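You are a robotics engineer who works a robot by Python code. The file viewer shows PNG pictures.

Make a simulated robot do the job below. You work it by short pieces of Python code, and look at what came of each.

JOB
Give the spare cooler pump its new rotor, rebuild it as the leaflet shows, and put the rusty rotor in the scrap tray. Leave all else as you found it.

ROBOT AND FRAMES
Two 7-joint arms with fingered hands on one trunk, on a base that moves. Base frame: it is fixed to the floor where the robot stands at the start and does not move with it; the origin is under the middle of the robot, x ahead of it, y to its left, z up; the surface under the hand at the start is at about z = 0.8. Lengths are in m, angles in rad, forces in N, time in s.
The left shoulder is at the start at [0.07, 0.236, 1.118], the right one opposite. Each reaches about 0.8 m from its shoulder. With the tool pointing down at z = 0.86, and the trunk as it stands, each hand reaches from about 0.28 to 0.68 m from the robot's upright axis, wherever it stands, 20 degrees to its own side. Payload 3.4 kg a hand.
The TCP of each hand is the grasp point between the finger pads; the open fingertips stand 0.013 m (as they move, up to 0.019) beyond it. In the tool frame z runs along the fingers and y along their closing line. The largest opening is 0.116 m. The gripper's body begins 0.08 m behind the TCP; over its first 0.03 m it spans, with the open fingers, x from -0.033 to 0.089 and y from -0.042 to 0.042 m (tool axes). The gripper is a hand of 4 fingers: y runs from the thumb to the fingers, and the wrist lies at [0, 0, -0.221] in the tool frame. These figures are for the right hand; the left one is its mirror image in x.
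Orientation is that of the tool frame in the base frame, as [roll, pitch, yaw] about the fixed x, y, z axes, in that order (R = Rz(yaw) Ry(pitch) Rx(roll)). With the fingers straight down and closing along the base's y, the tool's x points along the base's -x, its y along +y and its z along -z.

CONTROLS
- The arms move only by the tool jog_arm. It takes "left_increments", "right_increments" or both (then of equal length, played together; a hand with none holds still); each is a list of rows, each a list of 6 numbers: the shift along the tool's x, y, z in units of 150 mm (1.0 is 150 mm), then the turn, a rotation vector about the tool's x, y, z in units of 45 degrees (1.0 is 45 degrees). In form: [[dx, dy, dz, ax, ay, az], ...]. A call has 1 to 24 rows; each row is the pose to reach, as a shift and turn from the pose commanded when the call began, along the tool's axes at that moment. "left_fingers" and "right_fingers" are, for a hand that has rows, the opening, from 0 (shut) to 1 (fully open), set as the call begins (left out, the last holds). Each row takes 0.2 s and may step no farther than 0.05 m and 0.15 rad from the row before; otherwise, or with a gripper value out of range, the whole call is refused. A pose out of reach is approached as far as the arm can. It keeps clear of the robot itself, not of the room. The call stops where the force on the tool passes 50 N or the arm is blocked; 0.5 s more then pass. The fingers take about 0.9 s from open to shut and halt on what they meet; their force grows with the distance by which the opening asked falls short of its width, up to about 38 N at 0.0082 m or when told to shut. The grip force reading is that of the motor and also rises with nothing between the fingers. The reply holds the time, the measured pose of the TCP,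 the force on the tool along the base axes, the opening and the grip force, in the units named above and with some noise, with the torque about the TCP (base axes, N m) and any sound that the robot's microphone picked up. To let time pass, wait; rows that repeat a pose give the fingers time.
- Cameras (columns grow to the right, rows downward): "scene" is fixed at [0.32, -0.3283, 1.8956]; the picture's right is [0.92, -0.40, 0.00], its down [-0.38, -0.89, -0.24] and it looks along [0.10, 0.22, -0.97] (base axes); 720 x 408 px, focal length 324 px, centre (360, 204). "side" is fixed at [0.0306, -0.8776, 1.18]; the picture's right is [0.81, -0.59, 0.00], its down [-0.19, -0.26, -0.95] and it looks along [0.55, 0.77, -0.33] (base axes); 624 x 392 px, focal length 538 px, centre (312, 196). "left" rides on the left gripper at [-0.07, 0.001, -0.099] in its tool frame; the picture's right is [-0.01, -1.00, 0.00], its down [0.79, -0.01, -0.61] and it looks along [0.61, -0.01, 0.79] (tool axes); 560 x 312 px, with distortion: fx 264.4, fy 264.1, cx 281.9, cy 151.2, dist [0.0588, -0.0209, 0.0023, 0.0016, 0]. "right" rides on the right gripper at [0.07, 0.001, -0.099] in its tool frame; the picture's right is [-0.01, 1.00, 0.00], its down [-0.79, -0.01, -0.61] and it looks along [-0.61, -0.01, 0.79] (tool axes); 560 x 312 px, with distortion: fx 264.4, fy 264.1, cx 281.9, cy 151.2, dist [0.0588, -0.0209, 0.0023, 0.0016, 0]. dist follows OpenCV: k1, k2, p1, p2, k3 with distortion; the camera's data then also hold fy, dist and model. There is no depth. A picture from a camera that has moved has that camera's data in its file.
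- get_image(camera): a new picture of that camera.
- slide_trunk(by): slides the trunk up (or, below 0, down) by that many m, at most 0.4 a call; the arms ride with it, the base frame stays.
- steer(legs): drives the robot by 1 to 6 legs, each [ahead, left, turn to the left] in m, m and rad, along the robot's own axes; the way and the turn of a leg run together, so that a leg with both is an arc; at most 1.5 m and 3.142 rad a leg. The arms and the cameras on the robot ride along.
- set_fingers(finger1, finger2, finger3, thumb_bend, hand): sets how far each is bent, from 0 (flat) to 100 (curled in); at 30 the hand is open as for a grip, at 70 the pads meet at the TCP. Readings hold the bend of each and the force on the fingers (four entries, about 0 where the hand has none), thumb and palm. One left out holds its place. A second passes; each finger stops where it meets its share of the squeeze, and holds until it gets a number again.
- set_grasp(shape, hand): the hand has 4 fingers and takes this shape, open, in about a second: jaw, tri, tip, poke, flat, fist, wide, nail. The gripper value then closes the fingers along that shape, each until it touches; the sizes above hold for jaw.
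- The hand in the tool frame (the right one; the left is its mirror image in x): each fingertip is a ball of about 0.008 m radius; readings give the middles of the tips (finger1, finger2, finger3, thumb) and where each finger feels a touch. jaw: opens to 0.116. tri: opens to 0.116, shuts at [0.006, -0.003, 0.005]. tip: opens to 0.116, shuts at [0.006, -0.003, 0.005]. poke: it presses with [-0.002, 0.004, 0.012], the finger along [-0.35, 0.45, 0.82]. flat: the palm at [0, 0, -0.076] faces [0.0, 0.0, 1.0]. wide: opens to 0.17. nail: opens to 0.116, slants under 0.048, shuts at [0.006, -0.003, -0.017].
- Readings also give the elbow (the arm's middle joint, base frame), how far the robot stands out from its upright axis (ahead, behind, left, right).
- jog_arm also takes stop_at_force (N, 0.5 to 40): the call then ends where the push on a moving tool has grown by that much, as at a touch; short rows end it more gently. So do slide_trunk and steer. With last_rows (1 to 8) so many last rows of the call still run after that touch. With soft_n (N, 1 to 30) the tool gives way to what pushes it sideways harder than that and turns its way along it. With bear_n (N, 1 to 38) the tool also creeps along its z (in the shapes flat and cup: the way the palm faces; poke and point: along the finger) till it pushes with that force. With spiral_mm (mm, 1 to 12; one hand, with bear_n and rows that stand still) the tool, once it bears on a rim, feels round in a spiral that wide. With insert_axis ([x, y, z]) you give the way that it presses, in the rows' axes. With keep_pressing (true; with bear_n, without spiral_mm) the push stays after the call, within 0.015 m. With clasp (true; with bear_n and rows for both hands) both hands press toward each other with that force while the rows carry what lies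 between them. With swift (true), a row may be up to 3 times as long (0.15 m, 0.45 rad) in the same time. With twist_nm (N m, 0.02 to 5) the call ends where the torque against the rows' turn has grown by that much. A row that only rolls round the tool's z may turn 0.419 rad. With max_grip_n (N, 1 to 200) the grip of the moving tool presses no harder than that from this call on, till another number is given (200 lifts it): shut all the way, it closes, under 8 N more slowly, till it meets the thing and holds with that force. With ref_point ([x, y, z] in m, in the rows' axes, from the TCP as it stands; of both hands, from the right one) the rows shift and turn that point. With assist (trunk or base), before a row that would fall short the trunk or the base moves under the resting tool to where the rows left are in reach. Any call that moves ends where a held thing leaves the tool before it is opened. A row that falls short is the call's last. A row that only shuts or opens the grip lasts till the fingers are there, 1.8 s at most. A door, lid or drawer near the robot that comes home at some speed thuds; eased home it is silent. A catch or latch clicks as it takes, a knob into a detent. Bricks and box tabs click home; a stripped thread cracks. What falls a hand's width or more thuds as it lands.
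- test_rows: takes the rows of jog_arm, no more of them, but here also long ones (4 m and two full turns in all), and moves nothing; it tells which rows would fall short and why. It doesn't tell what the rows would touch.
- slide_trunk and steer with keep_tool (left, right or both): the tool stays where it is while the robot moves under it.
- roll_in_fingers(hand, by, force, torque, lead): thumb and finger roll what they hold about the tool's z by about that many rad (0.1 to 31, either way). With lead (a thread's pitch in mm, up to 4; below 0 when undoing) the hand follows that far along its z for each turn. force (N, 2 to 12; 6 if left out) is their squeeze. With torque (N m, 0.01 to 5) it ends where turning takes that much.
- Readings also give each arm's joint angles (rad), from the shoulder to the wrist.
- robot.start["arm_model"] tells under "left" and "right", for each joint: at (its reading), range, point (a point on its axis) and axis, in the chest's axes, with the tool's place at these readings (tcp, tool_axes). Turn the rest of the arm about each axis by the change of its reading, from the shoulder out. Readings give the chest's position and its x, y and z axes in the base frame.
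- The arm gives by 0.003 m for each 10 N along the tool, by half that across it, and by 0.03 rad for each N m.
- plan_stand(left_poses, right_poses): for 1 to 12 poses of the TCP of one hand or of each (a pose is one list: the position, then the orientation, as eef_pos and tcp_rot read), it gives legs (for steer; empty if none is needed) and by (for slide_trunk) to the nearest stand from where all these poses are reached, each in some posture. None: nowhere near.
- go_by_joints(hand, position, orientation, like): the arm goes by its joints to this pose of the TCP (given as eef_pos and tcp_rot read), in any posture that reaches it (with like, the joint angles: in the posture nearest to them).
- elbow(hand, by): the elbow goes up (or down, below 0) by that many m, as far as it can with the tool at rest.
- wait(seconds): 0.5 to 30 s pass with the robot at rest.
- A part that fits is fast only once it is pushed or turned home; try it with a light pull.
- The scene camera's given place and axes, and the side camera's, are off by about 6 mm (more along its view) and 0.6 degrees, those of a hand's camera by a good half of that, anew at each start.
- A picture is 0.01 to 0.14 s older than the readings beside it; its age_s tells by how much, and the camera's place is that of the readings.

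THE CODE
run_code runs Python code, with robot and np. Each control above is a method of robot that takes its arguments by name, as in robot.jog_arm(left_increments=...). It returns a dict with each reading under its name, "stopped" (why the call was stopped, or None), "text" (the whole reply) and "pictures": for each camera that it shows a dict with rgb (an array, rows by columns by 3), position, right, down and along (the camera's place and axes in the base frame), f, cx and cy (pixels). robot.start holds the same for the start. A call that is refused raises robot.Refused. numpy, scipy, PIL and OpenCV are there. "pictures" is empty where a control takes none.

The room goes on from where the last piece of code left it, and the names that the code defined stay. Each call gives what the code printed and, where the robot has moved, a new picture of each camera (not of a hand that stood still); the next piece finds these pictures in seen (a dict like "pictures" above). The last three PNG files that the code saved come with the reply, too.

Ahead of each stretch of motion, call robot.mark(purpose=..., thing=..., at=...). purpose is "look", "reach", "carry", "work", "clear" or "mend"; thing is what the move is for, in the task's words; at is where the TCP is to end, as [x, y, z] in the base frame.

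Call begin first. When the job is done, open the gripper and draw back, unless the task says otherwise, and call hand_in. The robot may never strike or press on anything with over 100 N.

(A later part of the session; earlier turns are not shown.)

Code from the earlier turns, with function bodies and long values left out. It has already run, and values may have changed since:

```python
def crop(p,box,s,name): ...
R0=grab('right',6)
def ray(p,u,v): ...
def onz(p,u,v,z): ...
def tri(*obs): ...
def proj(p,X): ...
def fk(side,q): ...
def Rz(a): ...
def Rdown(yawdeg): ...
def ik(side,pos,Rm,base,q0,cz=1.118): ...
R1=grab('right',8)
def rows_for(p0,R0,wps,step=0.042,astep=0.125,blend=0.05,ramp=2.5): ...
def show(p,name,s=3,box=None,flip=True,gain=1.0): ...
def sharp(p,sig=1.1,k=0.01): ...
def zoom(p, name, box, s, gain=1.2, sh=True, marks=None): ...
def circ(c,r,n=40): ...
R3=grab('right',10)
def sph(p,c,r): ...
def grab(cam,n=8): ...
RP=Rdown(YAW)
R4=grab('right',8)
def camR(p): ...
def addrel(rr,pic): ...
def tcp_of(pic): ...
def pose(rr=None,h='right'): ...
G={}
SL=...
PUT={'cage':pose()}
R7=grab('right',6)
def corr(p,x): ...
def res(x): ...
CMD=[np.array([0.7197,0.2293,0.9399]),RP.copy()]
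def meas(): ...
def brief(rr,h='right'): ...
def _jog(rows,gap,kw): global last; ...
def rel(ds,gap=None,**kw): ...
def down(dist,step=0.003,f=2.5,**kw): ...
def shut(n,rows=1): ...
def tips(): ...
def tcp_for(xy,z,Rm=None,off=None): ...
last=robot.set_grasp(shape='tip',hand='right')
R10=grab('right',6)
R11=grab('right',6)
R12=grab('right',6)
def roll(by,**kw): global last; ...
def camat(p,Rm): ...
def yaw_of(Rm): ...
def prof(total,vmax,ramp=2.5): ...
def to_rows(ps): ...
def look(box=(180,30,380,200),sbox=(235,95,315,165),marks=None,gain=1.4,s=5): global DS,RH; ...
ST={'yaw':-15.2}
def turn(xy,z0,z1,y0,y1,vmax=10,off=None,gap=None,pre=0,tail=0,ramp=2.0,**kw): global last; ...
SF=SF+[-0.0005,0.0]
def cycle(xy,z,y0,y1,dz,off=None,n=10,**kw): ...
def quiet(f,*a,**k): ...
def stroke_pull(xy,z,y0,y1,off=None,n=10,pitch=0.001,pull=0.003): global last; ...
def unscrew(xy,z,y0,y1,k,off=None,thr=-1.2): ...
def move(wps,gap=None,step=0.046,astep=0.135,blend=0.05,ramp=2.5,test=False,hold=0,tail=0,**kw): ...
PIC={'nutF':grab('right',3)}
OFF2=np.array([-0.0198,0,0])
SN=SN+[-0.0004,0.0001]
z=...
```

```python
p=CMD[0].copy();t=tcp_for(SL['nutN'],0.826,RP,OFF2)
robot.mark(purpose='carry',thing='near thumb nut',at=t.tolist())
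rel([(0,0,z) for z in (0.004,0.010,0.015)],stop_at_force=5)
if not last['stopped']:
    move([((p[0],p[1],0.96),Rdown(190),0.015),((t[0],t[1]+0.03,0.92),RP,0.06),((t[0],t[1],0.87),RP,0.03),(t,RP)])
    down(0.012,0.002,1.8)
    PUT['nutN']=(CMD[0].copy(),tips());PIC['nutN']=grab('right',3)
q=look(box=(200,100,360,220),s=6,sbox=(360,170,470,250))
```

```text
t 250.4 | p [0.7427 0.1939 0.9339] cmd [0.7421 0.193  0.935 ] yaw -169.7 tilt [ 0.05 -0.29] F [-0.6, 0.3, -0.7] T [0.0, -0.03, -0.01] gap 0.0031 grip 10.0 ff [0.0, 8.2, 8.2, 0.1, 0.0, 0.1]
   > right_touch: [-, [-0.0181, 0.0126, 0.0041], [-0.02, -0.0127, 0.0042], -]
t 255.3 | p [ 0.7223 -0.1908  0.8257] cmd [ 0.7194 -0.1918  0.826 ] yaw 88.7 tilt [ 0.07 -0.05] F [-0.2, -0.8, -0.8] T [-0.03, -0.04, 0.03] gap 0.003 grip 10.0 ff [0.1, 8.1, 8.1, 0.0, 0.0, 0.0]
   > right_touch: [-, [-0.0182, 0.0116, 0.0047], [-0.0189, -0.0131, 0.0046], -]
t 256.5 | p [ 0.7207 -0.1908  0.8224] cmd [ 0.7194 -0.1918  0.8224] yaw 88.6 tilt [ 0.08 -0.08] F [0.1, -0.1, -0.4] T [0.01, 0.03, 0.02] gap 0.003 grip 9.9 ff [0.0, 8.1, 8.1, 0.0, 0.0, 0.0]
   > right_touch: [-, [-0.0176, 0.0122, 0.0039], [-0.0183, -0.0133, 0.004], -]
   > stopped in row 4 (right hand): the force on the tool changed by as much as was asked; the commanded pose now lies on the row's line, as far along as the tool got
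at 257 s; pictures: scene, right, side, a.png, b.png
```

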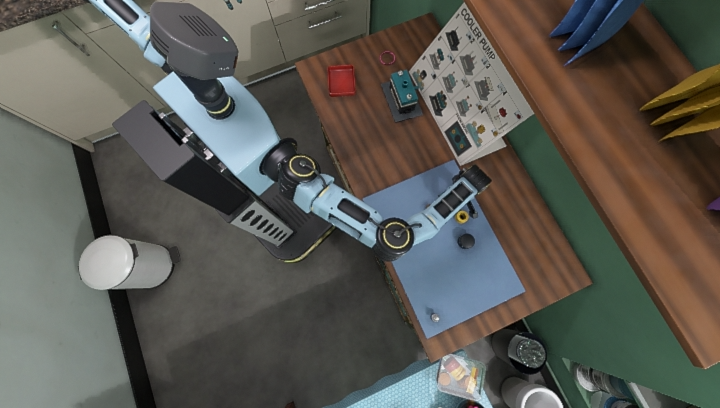

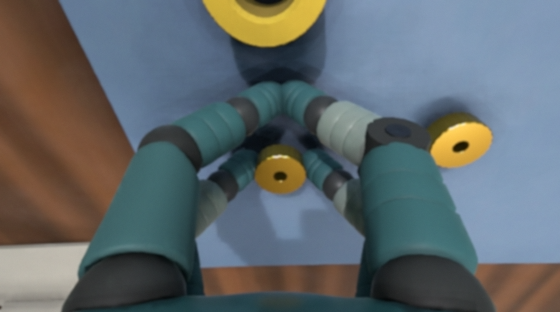

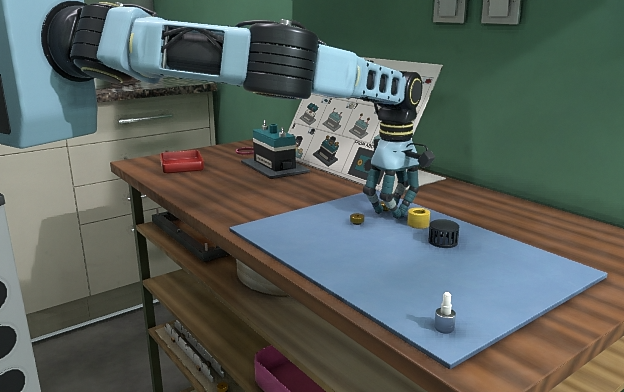

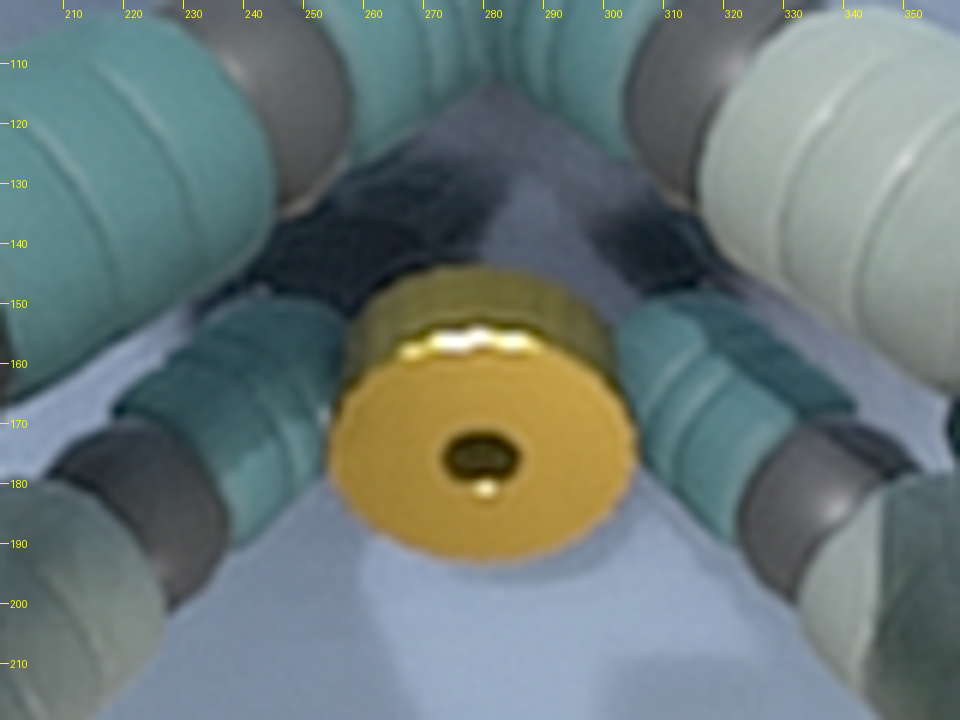

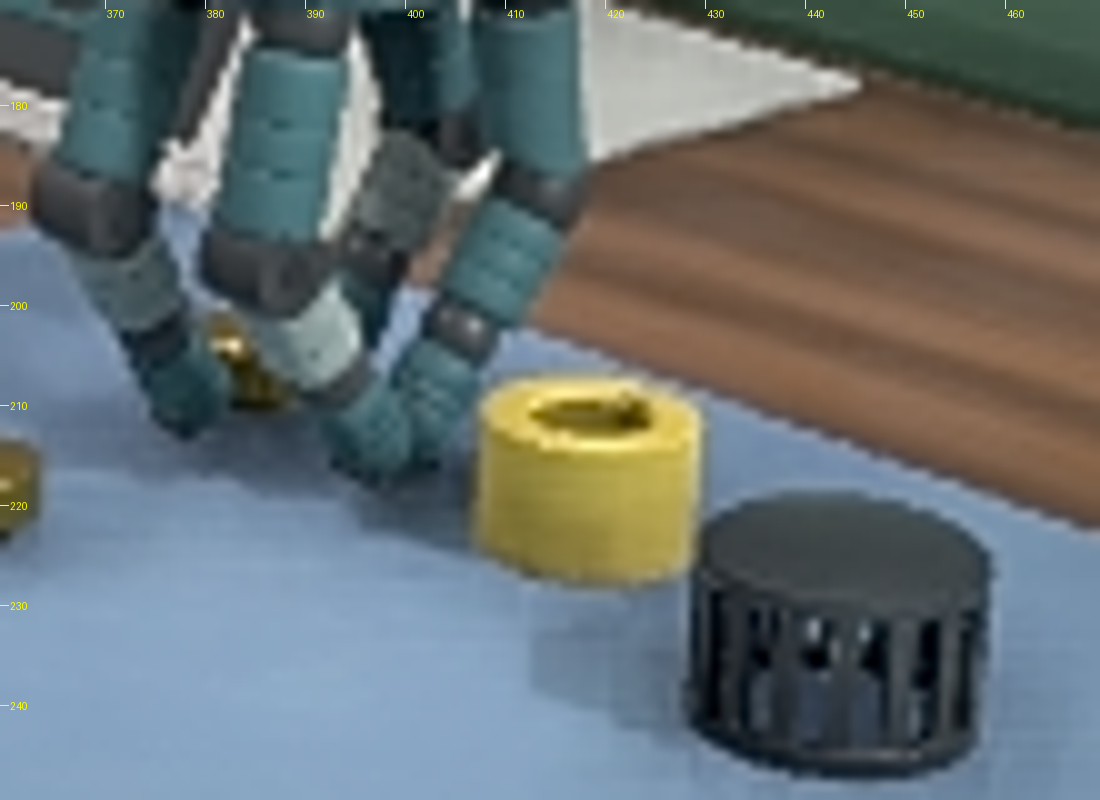

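```python
def cal(p):
    q=dict(p);q['cx']=p['cx']-1.6;q['cy']=p['cy']-0.5;return q
# cover corners (old pump place)
print('cover far-left',tri((cal(R3),235.5,149.3),(cal(R4),239.7,198.6),(cal(R7),243.3,168.5),(cal(R10),244.5,195.5),(cal(R11),242.3,208),(cal(R12),222,102.8)))
print('cover far-right',tri((cal(R3),303.7,149),(cal(R4),328,197.7),(cal(R7),320.3,167.5),(cal(R10),311,194.7),(cal(R11),313.5,207)))
print('cover near-left',tri((cal(R10),226,58),(cal(R11),220.5,64)))
print('cover near-right',tri((cal(R10),320.7,57.5),(cal(R11),325.3,63.5),(cal(R1),244.3,147.3)))
print('cover far-right2',tri((cal(R10),311,194.7),(cal(R4),328,197.7),(cal(R1),332,176)))
print('nutF top',tri((cal(PIC['nutF']),277.5,103.8),(cal(RH),460.7,146.2)))
zoom(RH,'a.png',(400,90,520,190),8);zoom(PIC['nutF'],'b.png',(0,170,280,312),4)
zoom(R0,'c.png',(300,30,400,250),5)
```

```text
cover far-left (array([0.7494, 0.2874, 0.8915]), [0.0003, 0.0004, 0.0009, 0.0004, 0.0006, 0.0009])
cover far-right (array([0.6918, 0.2891, 0.8911]), [0.0002, 0.0001, 0.0005, 0.0, 0.0005])
cover near-left (array([0.7391, 0.1593, 0.9225]), [0.0005, 0.0005])
cover near-right (array([0.6896, 0.1719, 0.8897]), [0.0004, 0.0005, 0.0007])
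cover far-right2 (array([0.6916, 0.2911, 0.8898]), [0.0004, 0.0004, 0.0007])
nutF top (array([ 0.6379, -0.184 ,  0.8219]), [0.0004, 0.0004])
at 257 s; pictures: a.png, b.png, c.png
```

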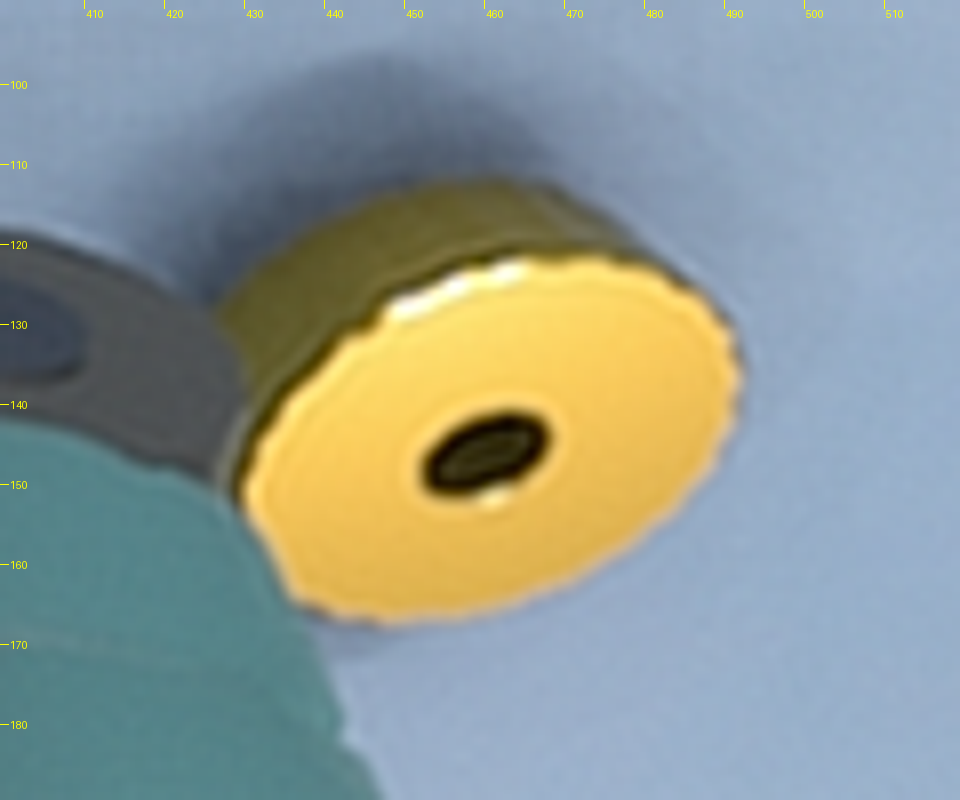

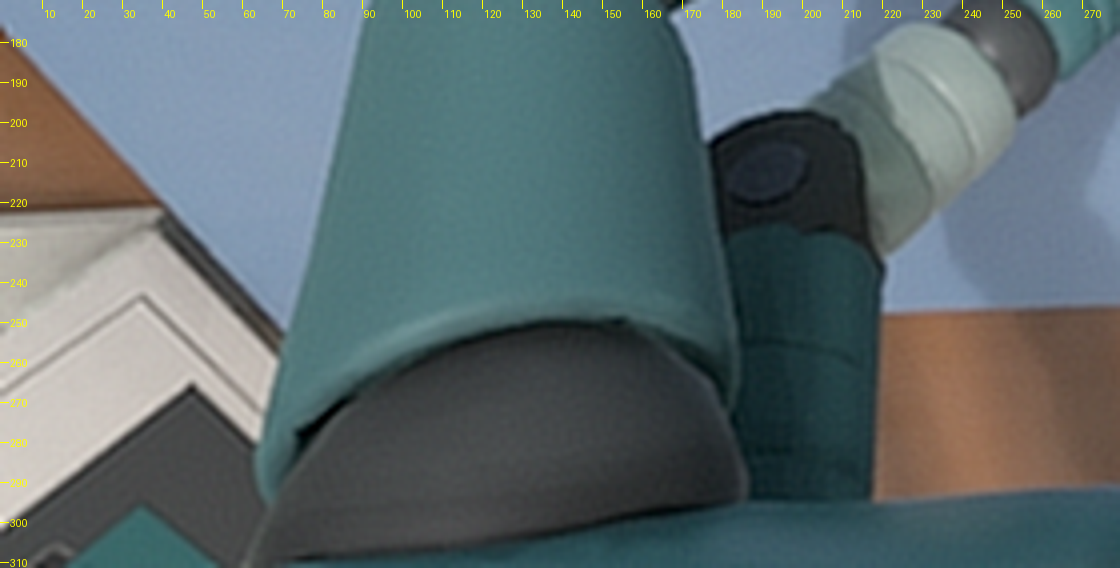

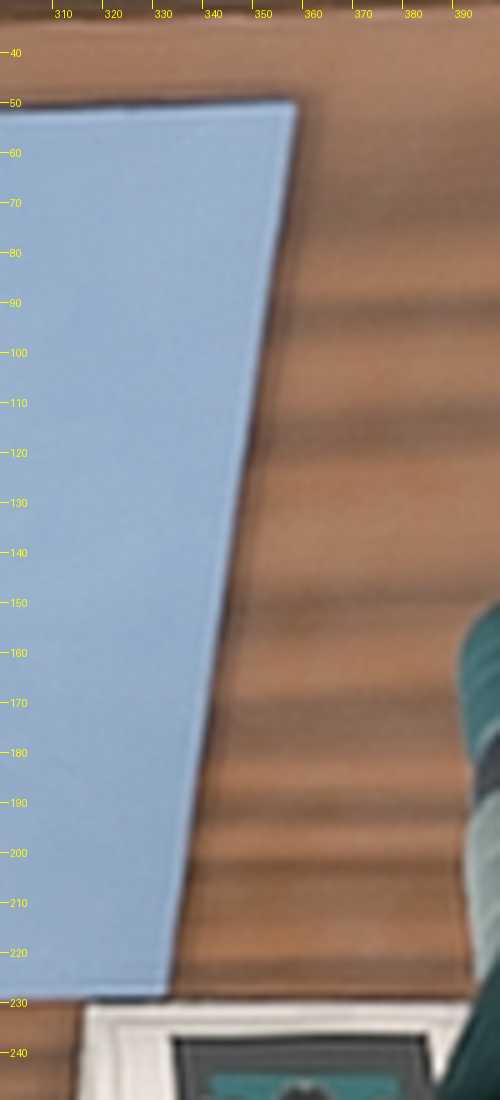

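```python
RM=RP.copy()          # orientation used on the mat
RP=Rdown(84.8)
OFF2=np.array([-0.019,0,0])
p=CMD[0].copy();t=tcp_for(SN,0.938,RP,OFF2)
robot.mark(purpose='reach',thing='near spacer',at=t.tolist())
move([((p[0],p[1],0.88),RM,0.035),((t[0],t[1]-0.04,0.965),RP,0.04),(t,RP)],gap=0.036,hold=2)
last=robot.set_grasp(shape='nail',hand='right');print(tips())
q=look(box=(180,60,420,240),s=5,marks=[circ(np.r_[SN,0.899],0.008),circ(np.r_[SN,0.912],0.0025),circ(np.r_[SF,0.912],0.0025)],sbox=(235,95,445,235))
```

```text
t 261.1 | p [0.7206 0.1712 0.9368] cmd [0.7208 0.1707 0.938 ] yaw 84.9 tilt [ 0.06 -0.32] F [0.1, 0.9, -0.3] T [0.01, -0.03, 0.02] gap 0.037 grip 0.1 ff [0.0, 0.0, 0.1, 0.1, 0.0, 0.1]
[[ 0.0189  0.0654  0.0038]
 [-0.0188  0.0654  0.0053]
 [-0.0189 -0.0636  0.0045]
 [ 0.0179 -0.0646  0.0054]]
at 262 s; pictures: scene, right, side, a.png
```

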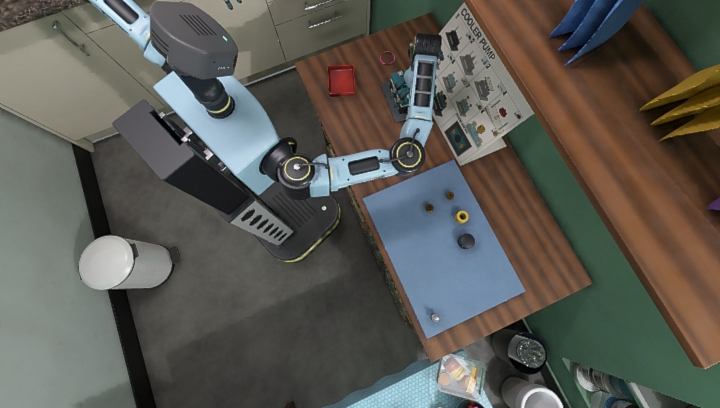

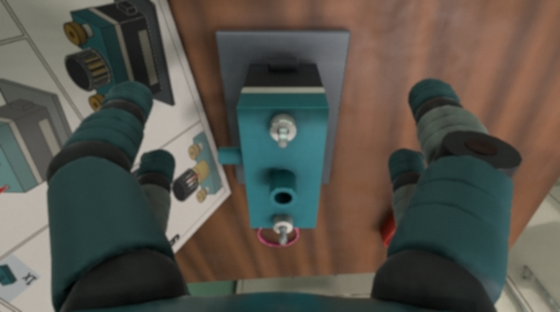

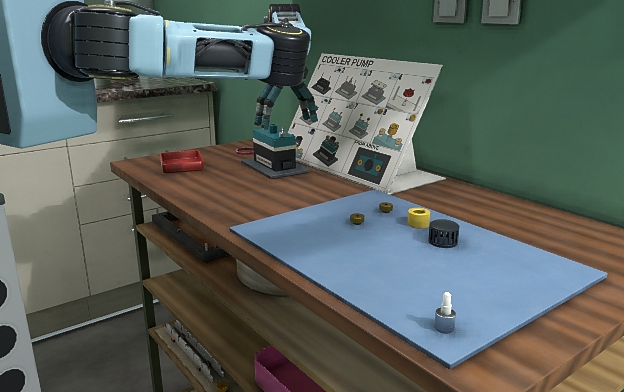

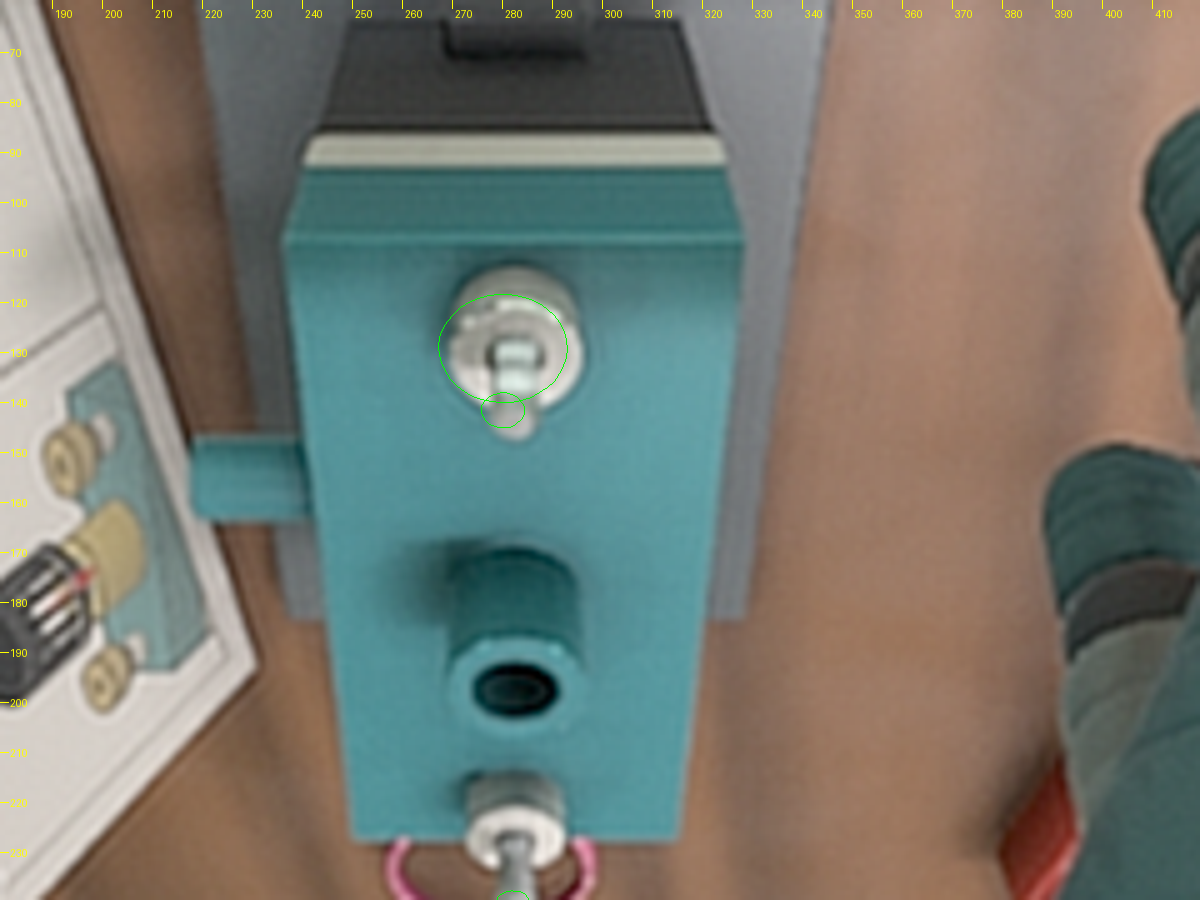

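```python
SN=SN+(CMD[1]@np.array([0,0.0013,0]))[:2];print(SN)
move([(tcp_for(SN,0.928,RP,OFF2),RP)],gap=0.028,step=0.003,ramp=1,tail=2);print(tips())
q=look(box=(160,60,420,240),s=5,marks=[circ(np.r_[SN,0.899],0.008),circ(np.r_[SN,0.912],0.0025)],sbox=(235,85,325,165))
```

```text
[0.7213 0.1897]
t 263.7 | p [0.7208 0.1701 0.9267] cmd [0.7195 0.1708 0.928 ] yaw 84.8 tilt [ 0.07 -0.32] F [-0.5, -0.2, 0.8] T [0.0, -0.02, -0.01] gap 0.0298 grip 3.4 ff [0.1, 0.0, 0.0, 0.1, 0.0, 0.0]
   > right_mean force: [-0.05, 0.08, 0.07]
[[ 0.02    0.0242 -0.0175]
 [-0.0192  0.0218 -0.0186]
 [-0.0197 -0.023  -0.0183]
 [ 0.0179 -0.0228 -0.0181]]
at 264 s; pictures: scene, right, side, a.png, b.png
```

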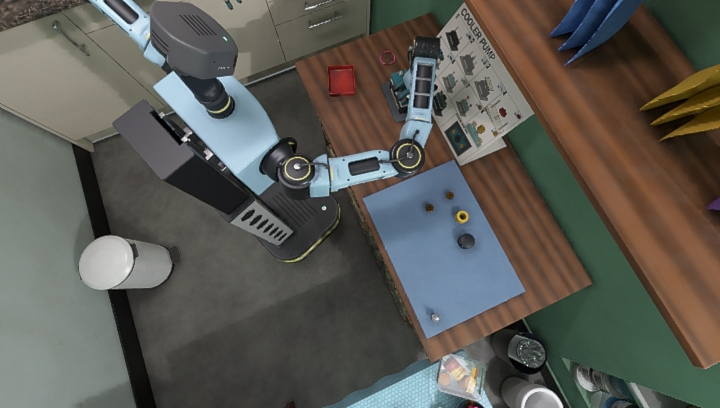

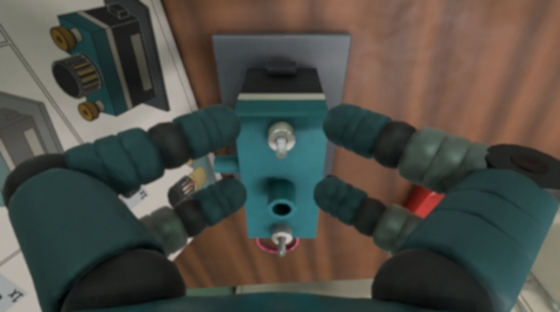

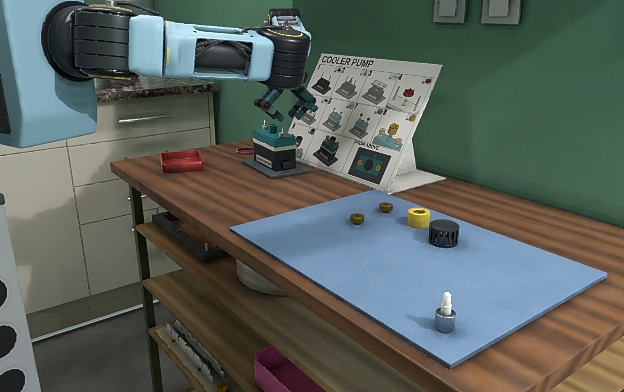

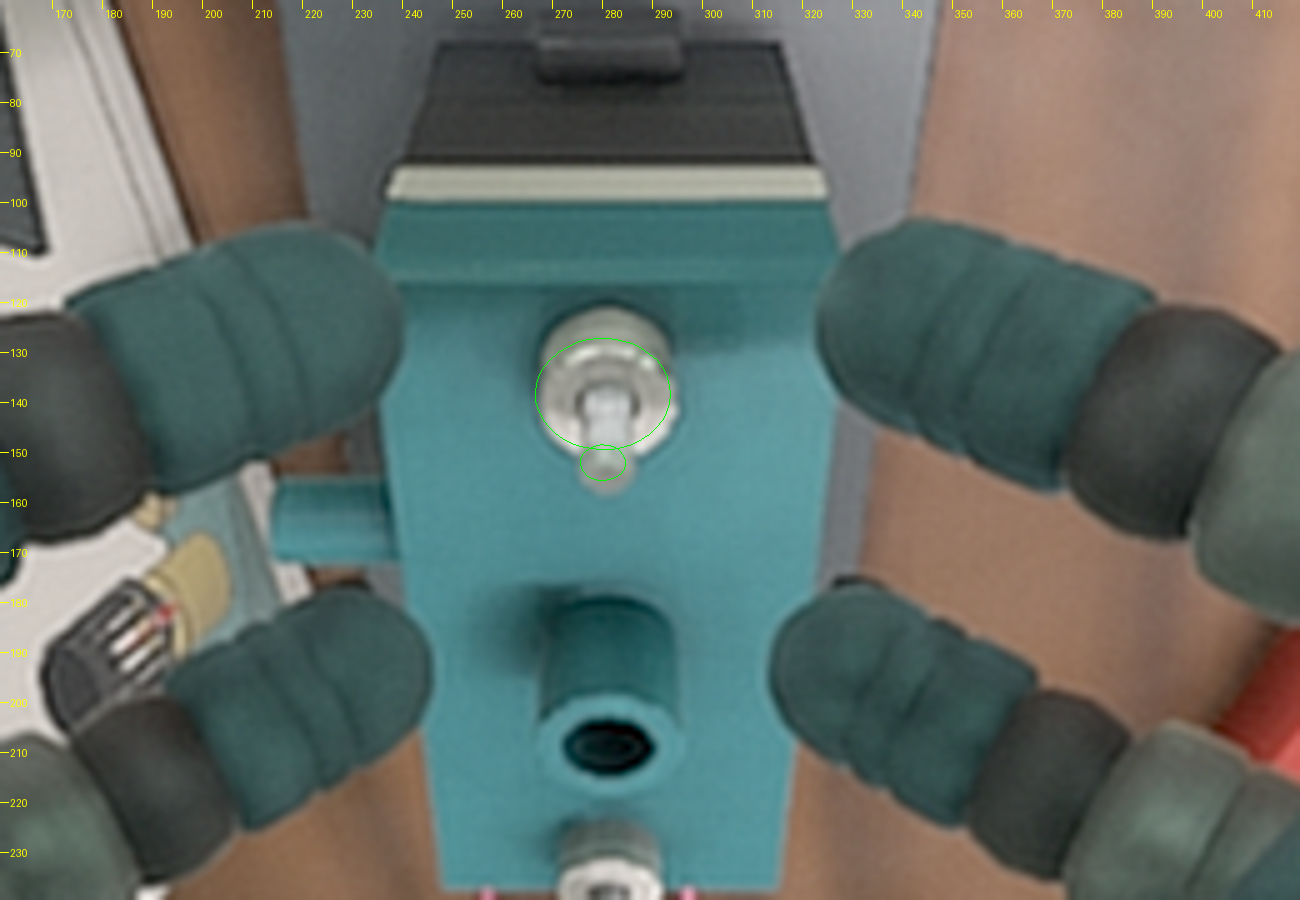

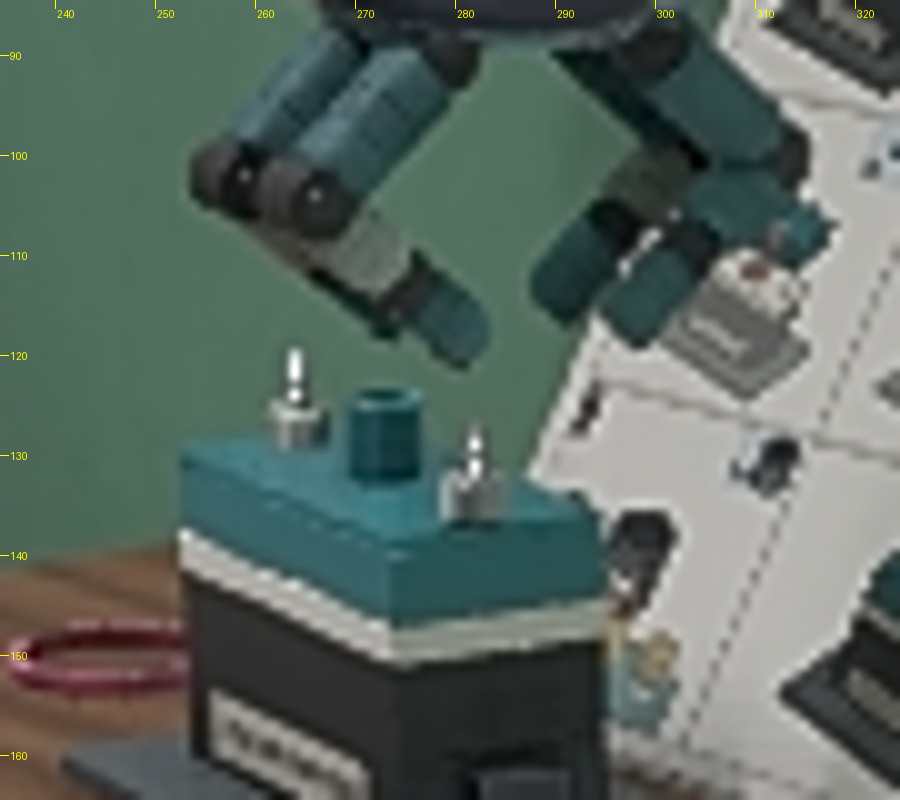

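```python
SN=SN+(CMD[1]@np.array([0,0.0005,0]))[:2]
robot.mark(purpose='reach',thing='near spacer',at=tcp_for(SN,0.882,RP,OFF2).tolist())
move([(tcp_for(SN,0.888,RP,OFF2),RP)],step=0.018,ramp=2)
down(0.012,0.002,2.2);print(tips())
q=look(box=(180,90,400,250),s=5,marks=[circ(np.r_[SN,0.8995],0.008),circ(np.r_[SN,0.912],0.0025)],sbox=(235,95,325,165))
```

```text
t 264.9 | p [0.7204 0.171  0.8871] cmd [0.719  0.1708 0.888 ] yaw 85.0 tilt [-0.   -0.31] F [0.1, -0.2, -0.5] T [-0.02, 0.0, 0.0] gap 0.0278 grip 0.1 ff [0.1, 0.0, 0.0, 0.0, 0.0, 0.0]
t 266.3 | p [0.7194 0.1717 0.882 ] cmd [0.719  0.1708 0.882 ] yaw 84.9 tilt [ 0.05 -0.28] F [1.0, 0.1, 0.2] T [0.02, 0.0, -0.08] gap 0.0282 grip 0.1 ff [0.0, 0.1, 0.3, 0.0, 0.0, 0.1]
   > right_touch: [-, -, [-0.0227, -0.0201, -0.0083], -]
   > stopped in row 4 (right hand): the force on the tool changed by as much as was asked; the commanded pose now lies on the row's line, as far along as the tool got
[[ 0.0194  0.0221 -0.0169]
 [-0.019   0.0218 -0.0181]
 [-0.019  -0.0221 -0.0181]
 [ 0.0183 -0.0216 -0.0167]]
at 266 s; pictures: scene, right, side, a.png, b.png
```

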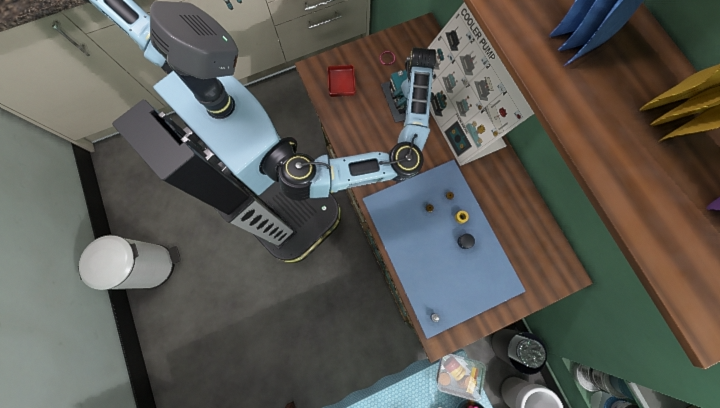

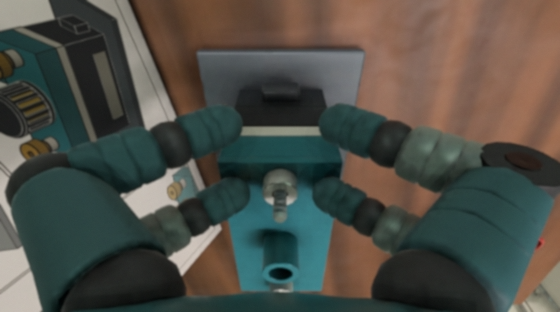

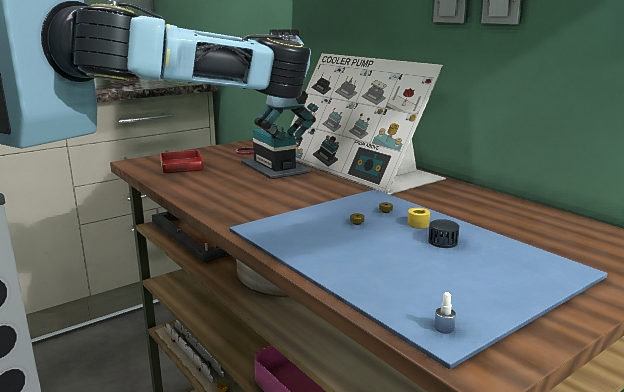

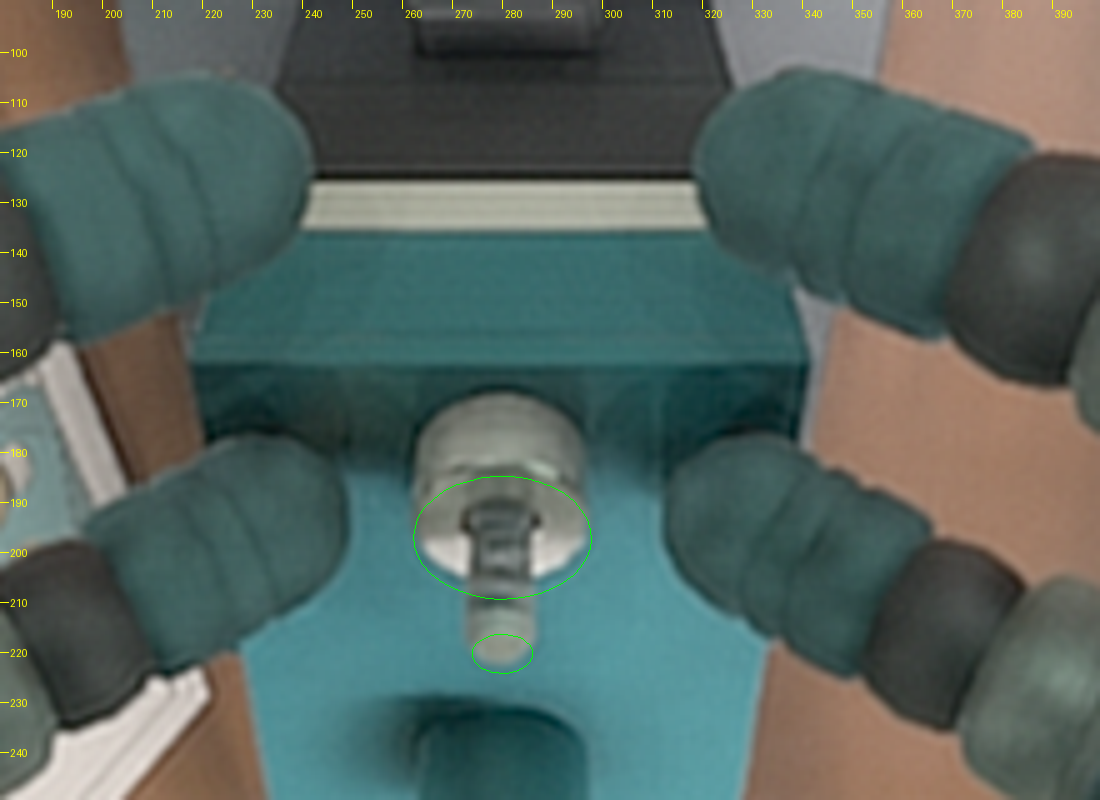

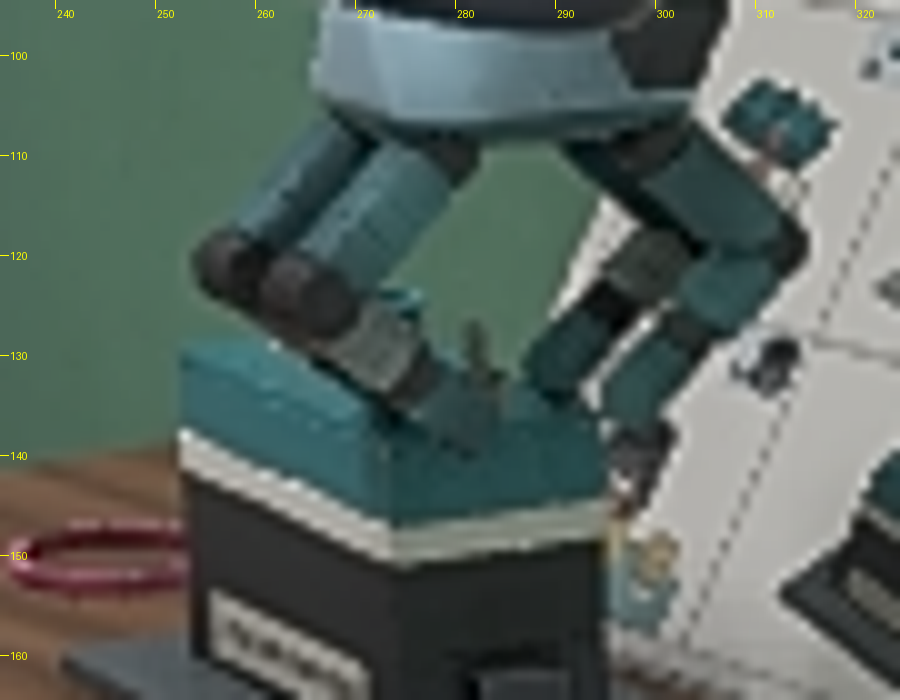

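```python
d=CMD[1]@np.array([0.001,0,0])
robot.mark(purpose='carry',thing='near spacer',at=tcp_for(SL['spN'],0.80,RM,OFF2).tolist())
rel([d]*9,gap=0,max_grip_n=5,bear_n=2);print(tips())
q=look(box=(180,90,400,250),s=5,marks=[circ(np.r_[SN,0.8995],0.008)],sbox=(235,95,325,165))
```

```text
t 269.4 | p [0.7198 0.1703 0.8818] cmd [0.719  0.1698 0.8818] yaw 84.8 tilt [ 0.11 -0.21] F [1.2, -0.9, 2.8] T [0.08, 0.01, -0.06] gap 0.0024 grip 5.4 ff [0.1, 5.4, 6.9, 0.0, 0.1, 0.0]
   > right_mean force: [0.16, -0.5, 1.73]
   > right_touch: [-, [-0.0206, 0.0079, -0.0162], [-0.0207, -0.0097, -0.0155], -]
[[ 0.0189  0.007  -0.0181]
 [-0.0191  0.0124 -0.0179]
 [-0.0189 -0.0142 -0.0177]
 [ 0.0179 -0.0059 -0.0179]]
at 269 s; pictures: scene, right, side, a.png, b.png
```

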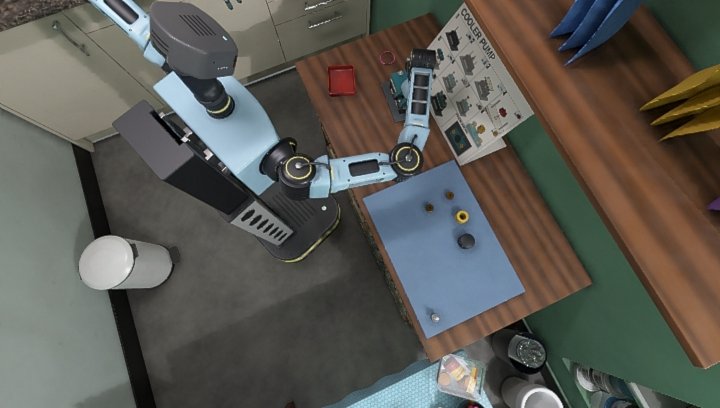

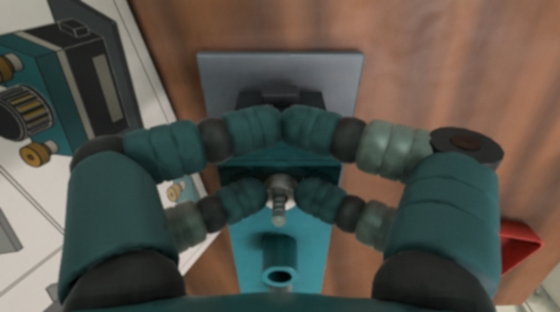

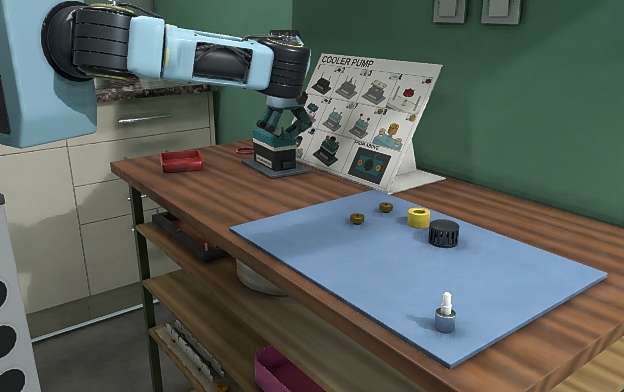

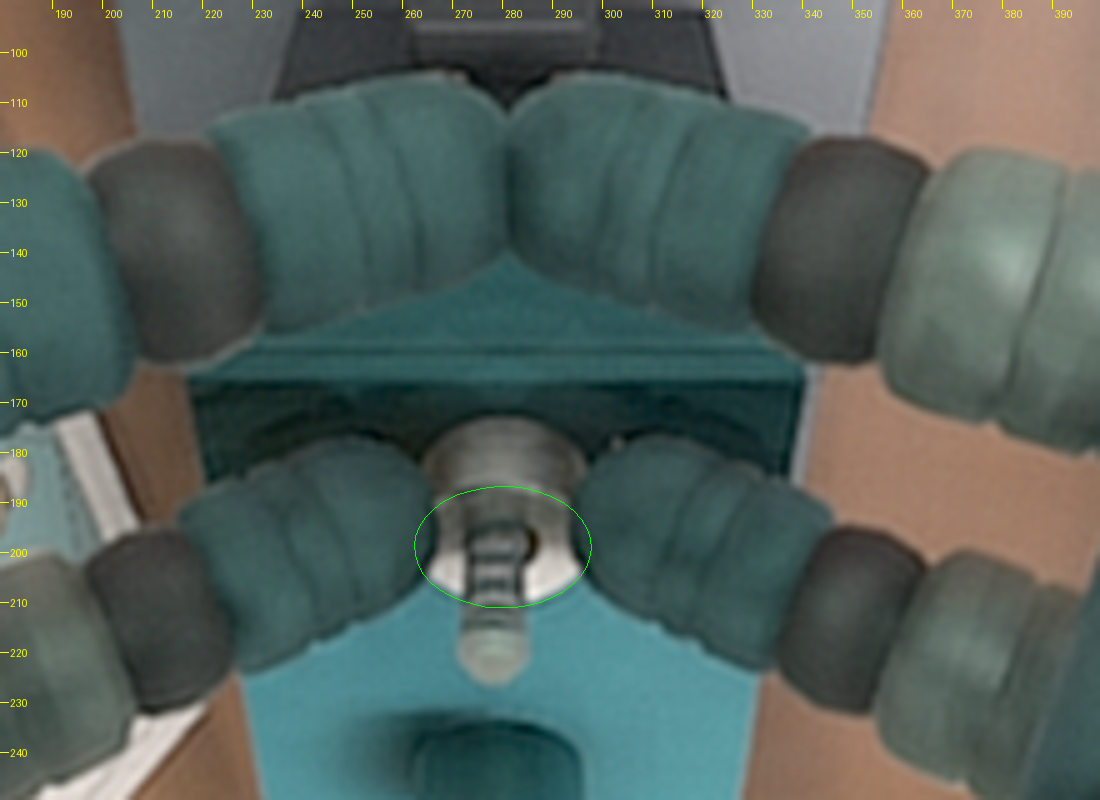

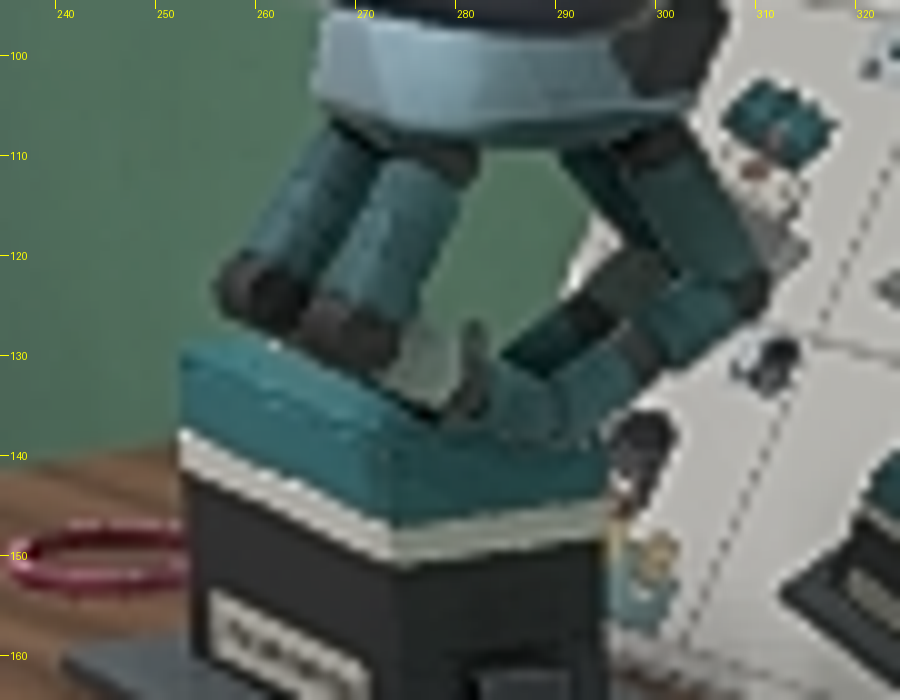

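```python
G['spN']=(CMD[0].copy(),tips(),RH)
rel([(0,0,z) for z in (0.003,0.008,0.015,0.023,0.030)]);print(tips())
q=look(box=(200,130,360,250),s=7,sbox=(235,85,325,165))
```

```text
t 270.9 | p [0.7204 0.1702 0.9111] cmd [0.719  0.1698 0.9118] yaw 84.9 tilt [ 0.07 -0.32] F [-0.1, 0.6, -0.9] T [-0.03, 0.01, 0.03] gap 0.0024 grip 5.2 ff [0.0, 3.5, 3.5, 0.0, 0.1, 0.0]
   > right_touch: [-, [-0.0211, 0.0072, -0.018], [-0.0217, -0.0083, -0.018], -]
[[ 0.0189  0.007  -0.0181]
 [-0.0191  0.0141 -0.0179]
 [-0.0189 -0.0142 -0.0177]
 [ 0.0179 -0.0059 -0.0179]]
at 271 s; pictures: scene, right, side, a.png, b.png
```

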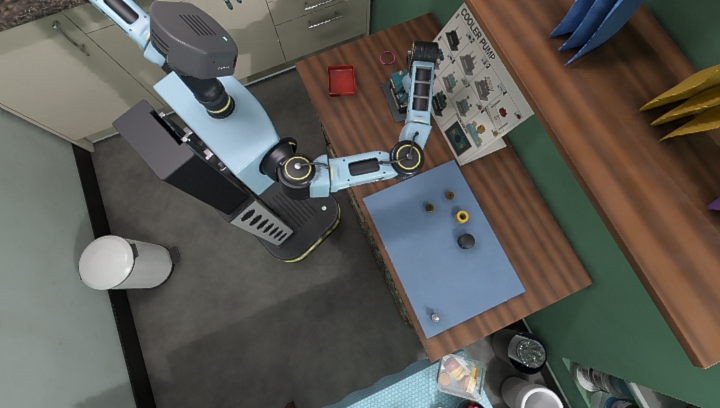

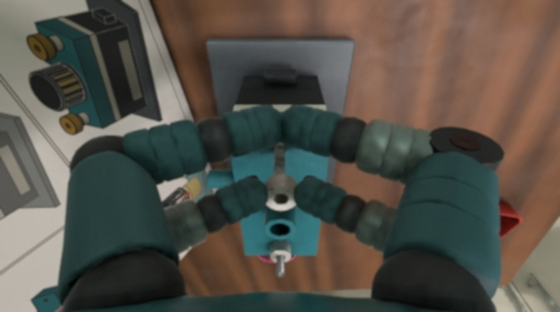

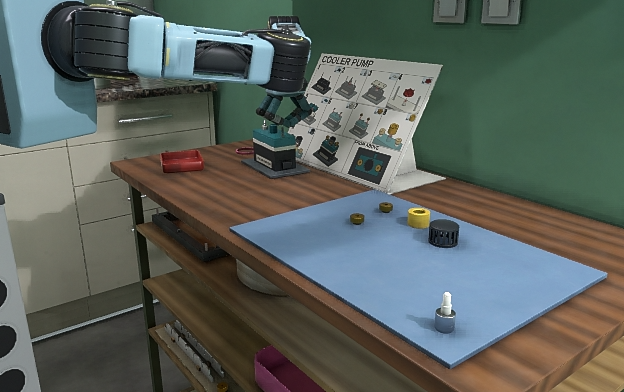

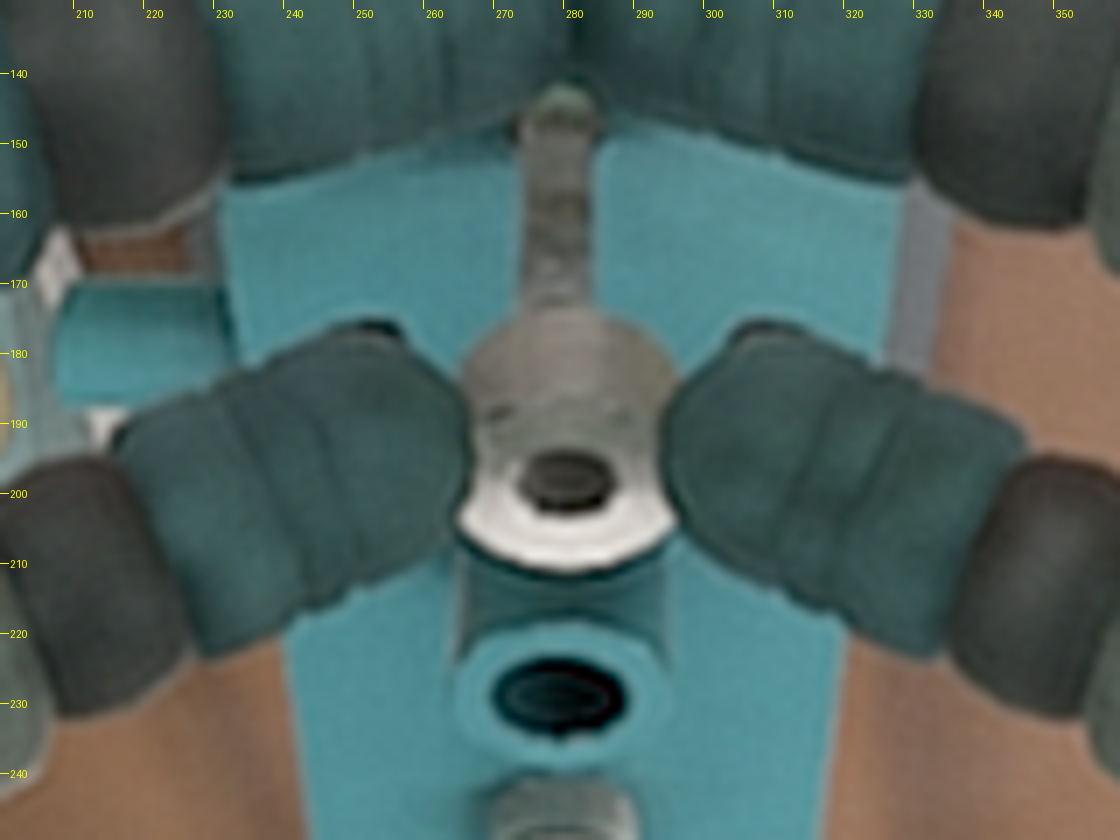

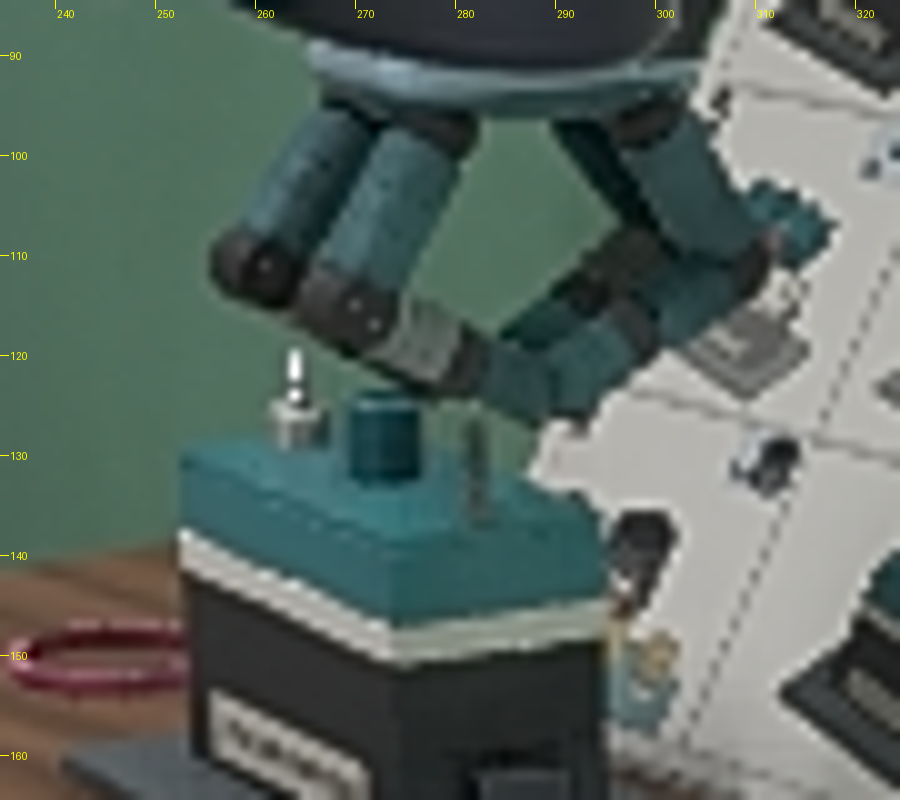

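```python
SL['spN']=(0.705,-0.095);SL['spF']=(0.615,-0.11)
PIC['spN_hold']=RH
p=CMD[0].copy();t=tcp_for(SL['spN'],0.8035,RM,OFF2)
move([((p[0],p[1]-0.02,0.925),RP,0.02),((t[0],t[1],0.88),RM,0.06),(t,RM)],step=0.04)
down(0.010,0.002,1.8)
PUT['spN']=(CMD[0].copy(),tips());PIC['spN']=grab('right',3)
zoom(PIC['spN'],'c.png',(200,130,360,250),5)
p=CMD[0].copy();t=tcp_for(SF,0.905,RP)
robot.mark(purpose='reach',thing='far spacer',at=t.tolist())
move([((p[0],p[1],0.86),RM,0.035),((0.712,0.13,0.945),RP,0.05),((t[0],t[1],0.945),RP,0.025),(t,RP)],gap=0.028,hold=2)
q=look(box=(180,40,400,200),s=5,marks=[circ(np.r_[SF,0.8995],0.008),circ(np.r_[SF,0.912],0.0025)],sbox=(235,95,395,215))
```

```text
t 274.4 | p [ 0.7061 -0.1138  0.8033] cmd [ 0.7044 -0.114   0.8035] yaw 88.2 tilt [ 0.28 -0.21] F [0.3, 0.6, 0.6] T [0.0, 0.03, -0.02] gap 0.0023 grip 5.2 ff [0.1, 3.1, 3.2, 0.0, 0.0, 0.0]
   > right_touch: [-, [-0.0216, 0.0078, -0.0179], [-0.0215, -0.0084, -0.0183], -]
t 275.8 | p [ 0.7066 -0.1139  0.799 ] cmd [ 0.7044 -0.114   0.799 ] yaw 88.1 tilt [ 0.29 -0.23] F [0.2, 0.4, -0.2] T [-0.01, -0.04, 0.04] gap 0.0024 grip 4.6 ff [0.0, 3.2, 3.3, 0.0, 0.1, 0.0]
   > right_touch: [-, [-0.0203, 0.0077, -0.0181], [-0.0207, -0.0067, -0.0179], -]
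   > stopped in row 5 (right hand): the force on the tool changed by as much as was asked; the commanded pose now lies on the row's line, as far along as the tool got
t 280.6 | p [0.7326 0.3047 0.9048] cmd [0.7324 0.304  0.905 ] yaw 85.1 tilt [ 0.24 -0.07] F [0.0, 0.6, 1.0] T [-0.02, 0.02, 0.0] gap 0.0281 grip 0.0 ff [0.0, 0.1, 0.1, 0.1, 0.0, 0.1]
at 281 s; pictures: scene, right, side, c.png, a.png, b.png
```

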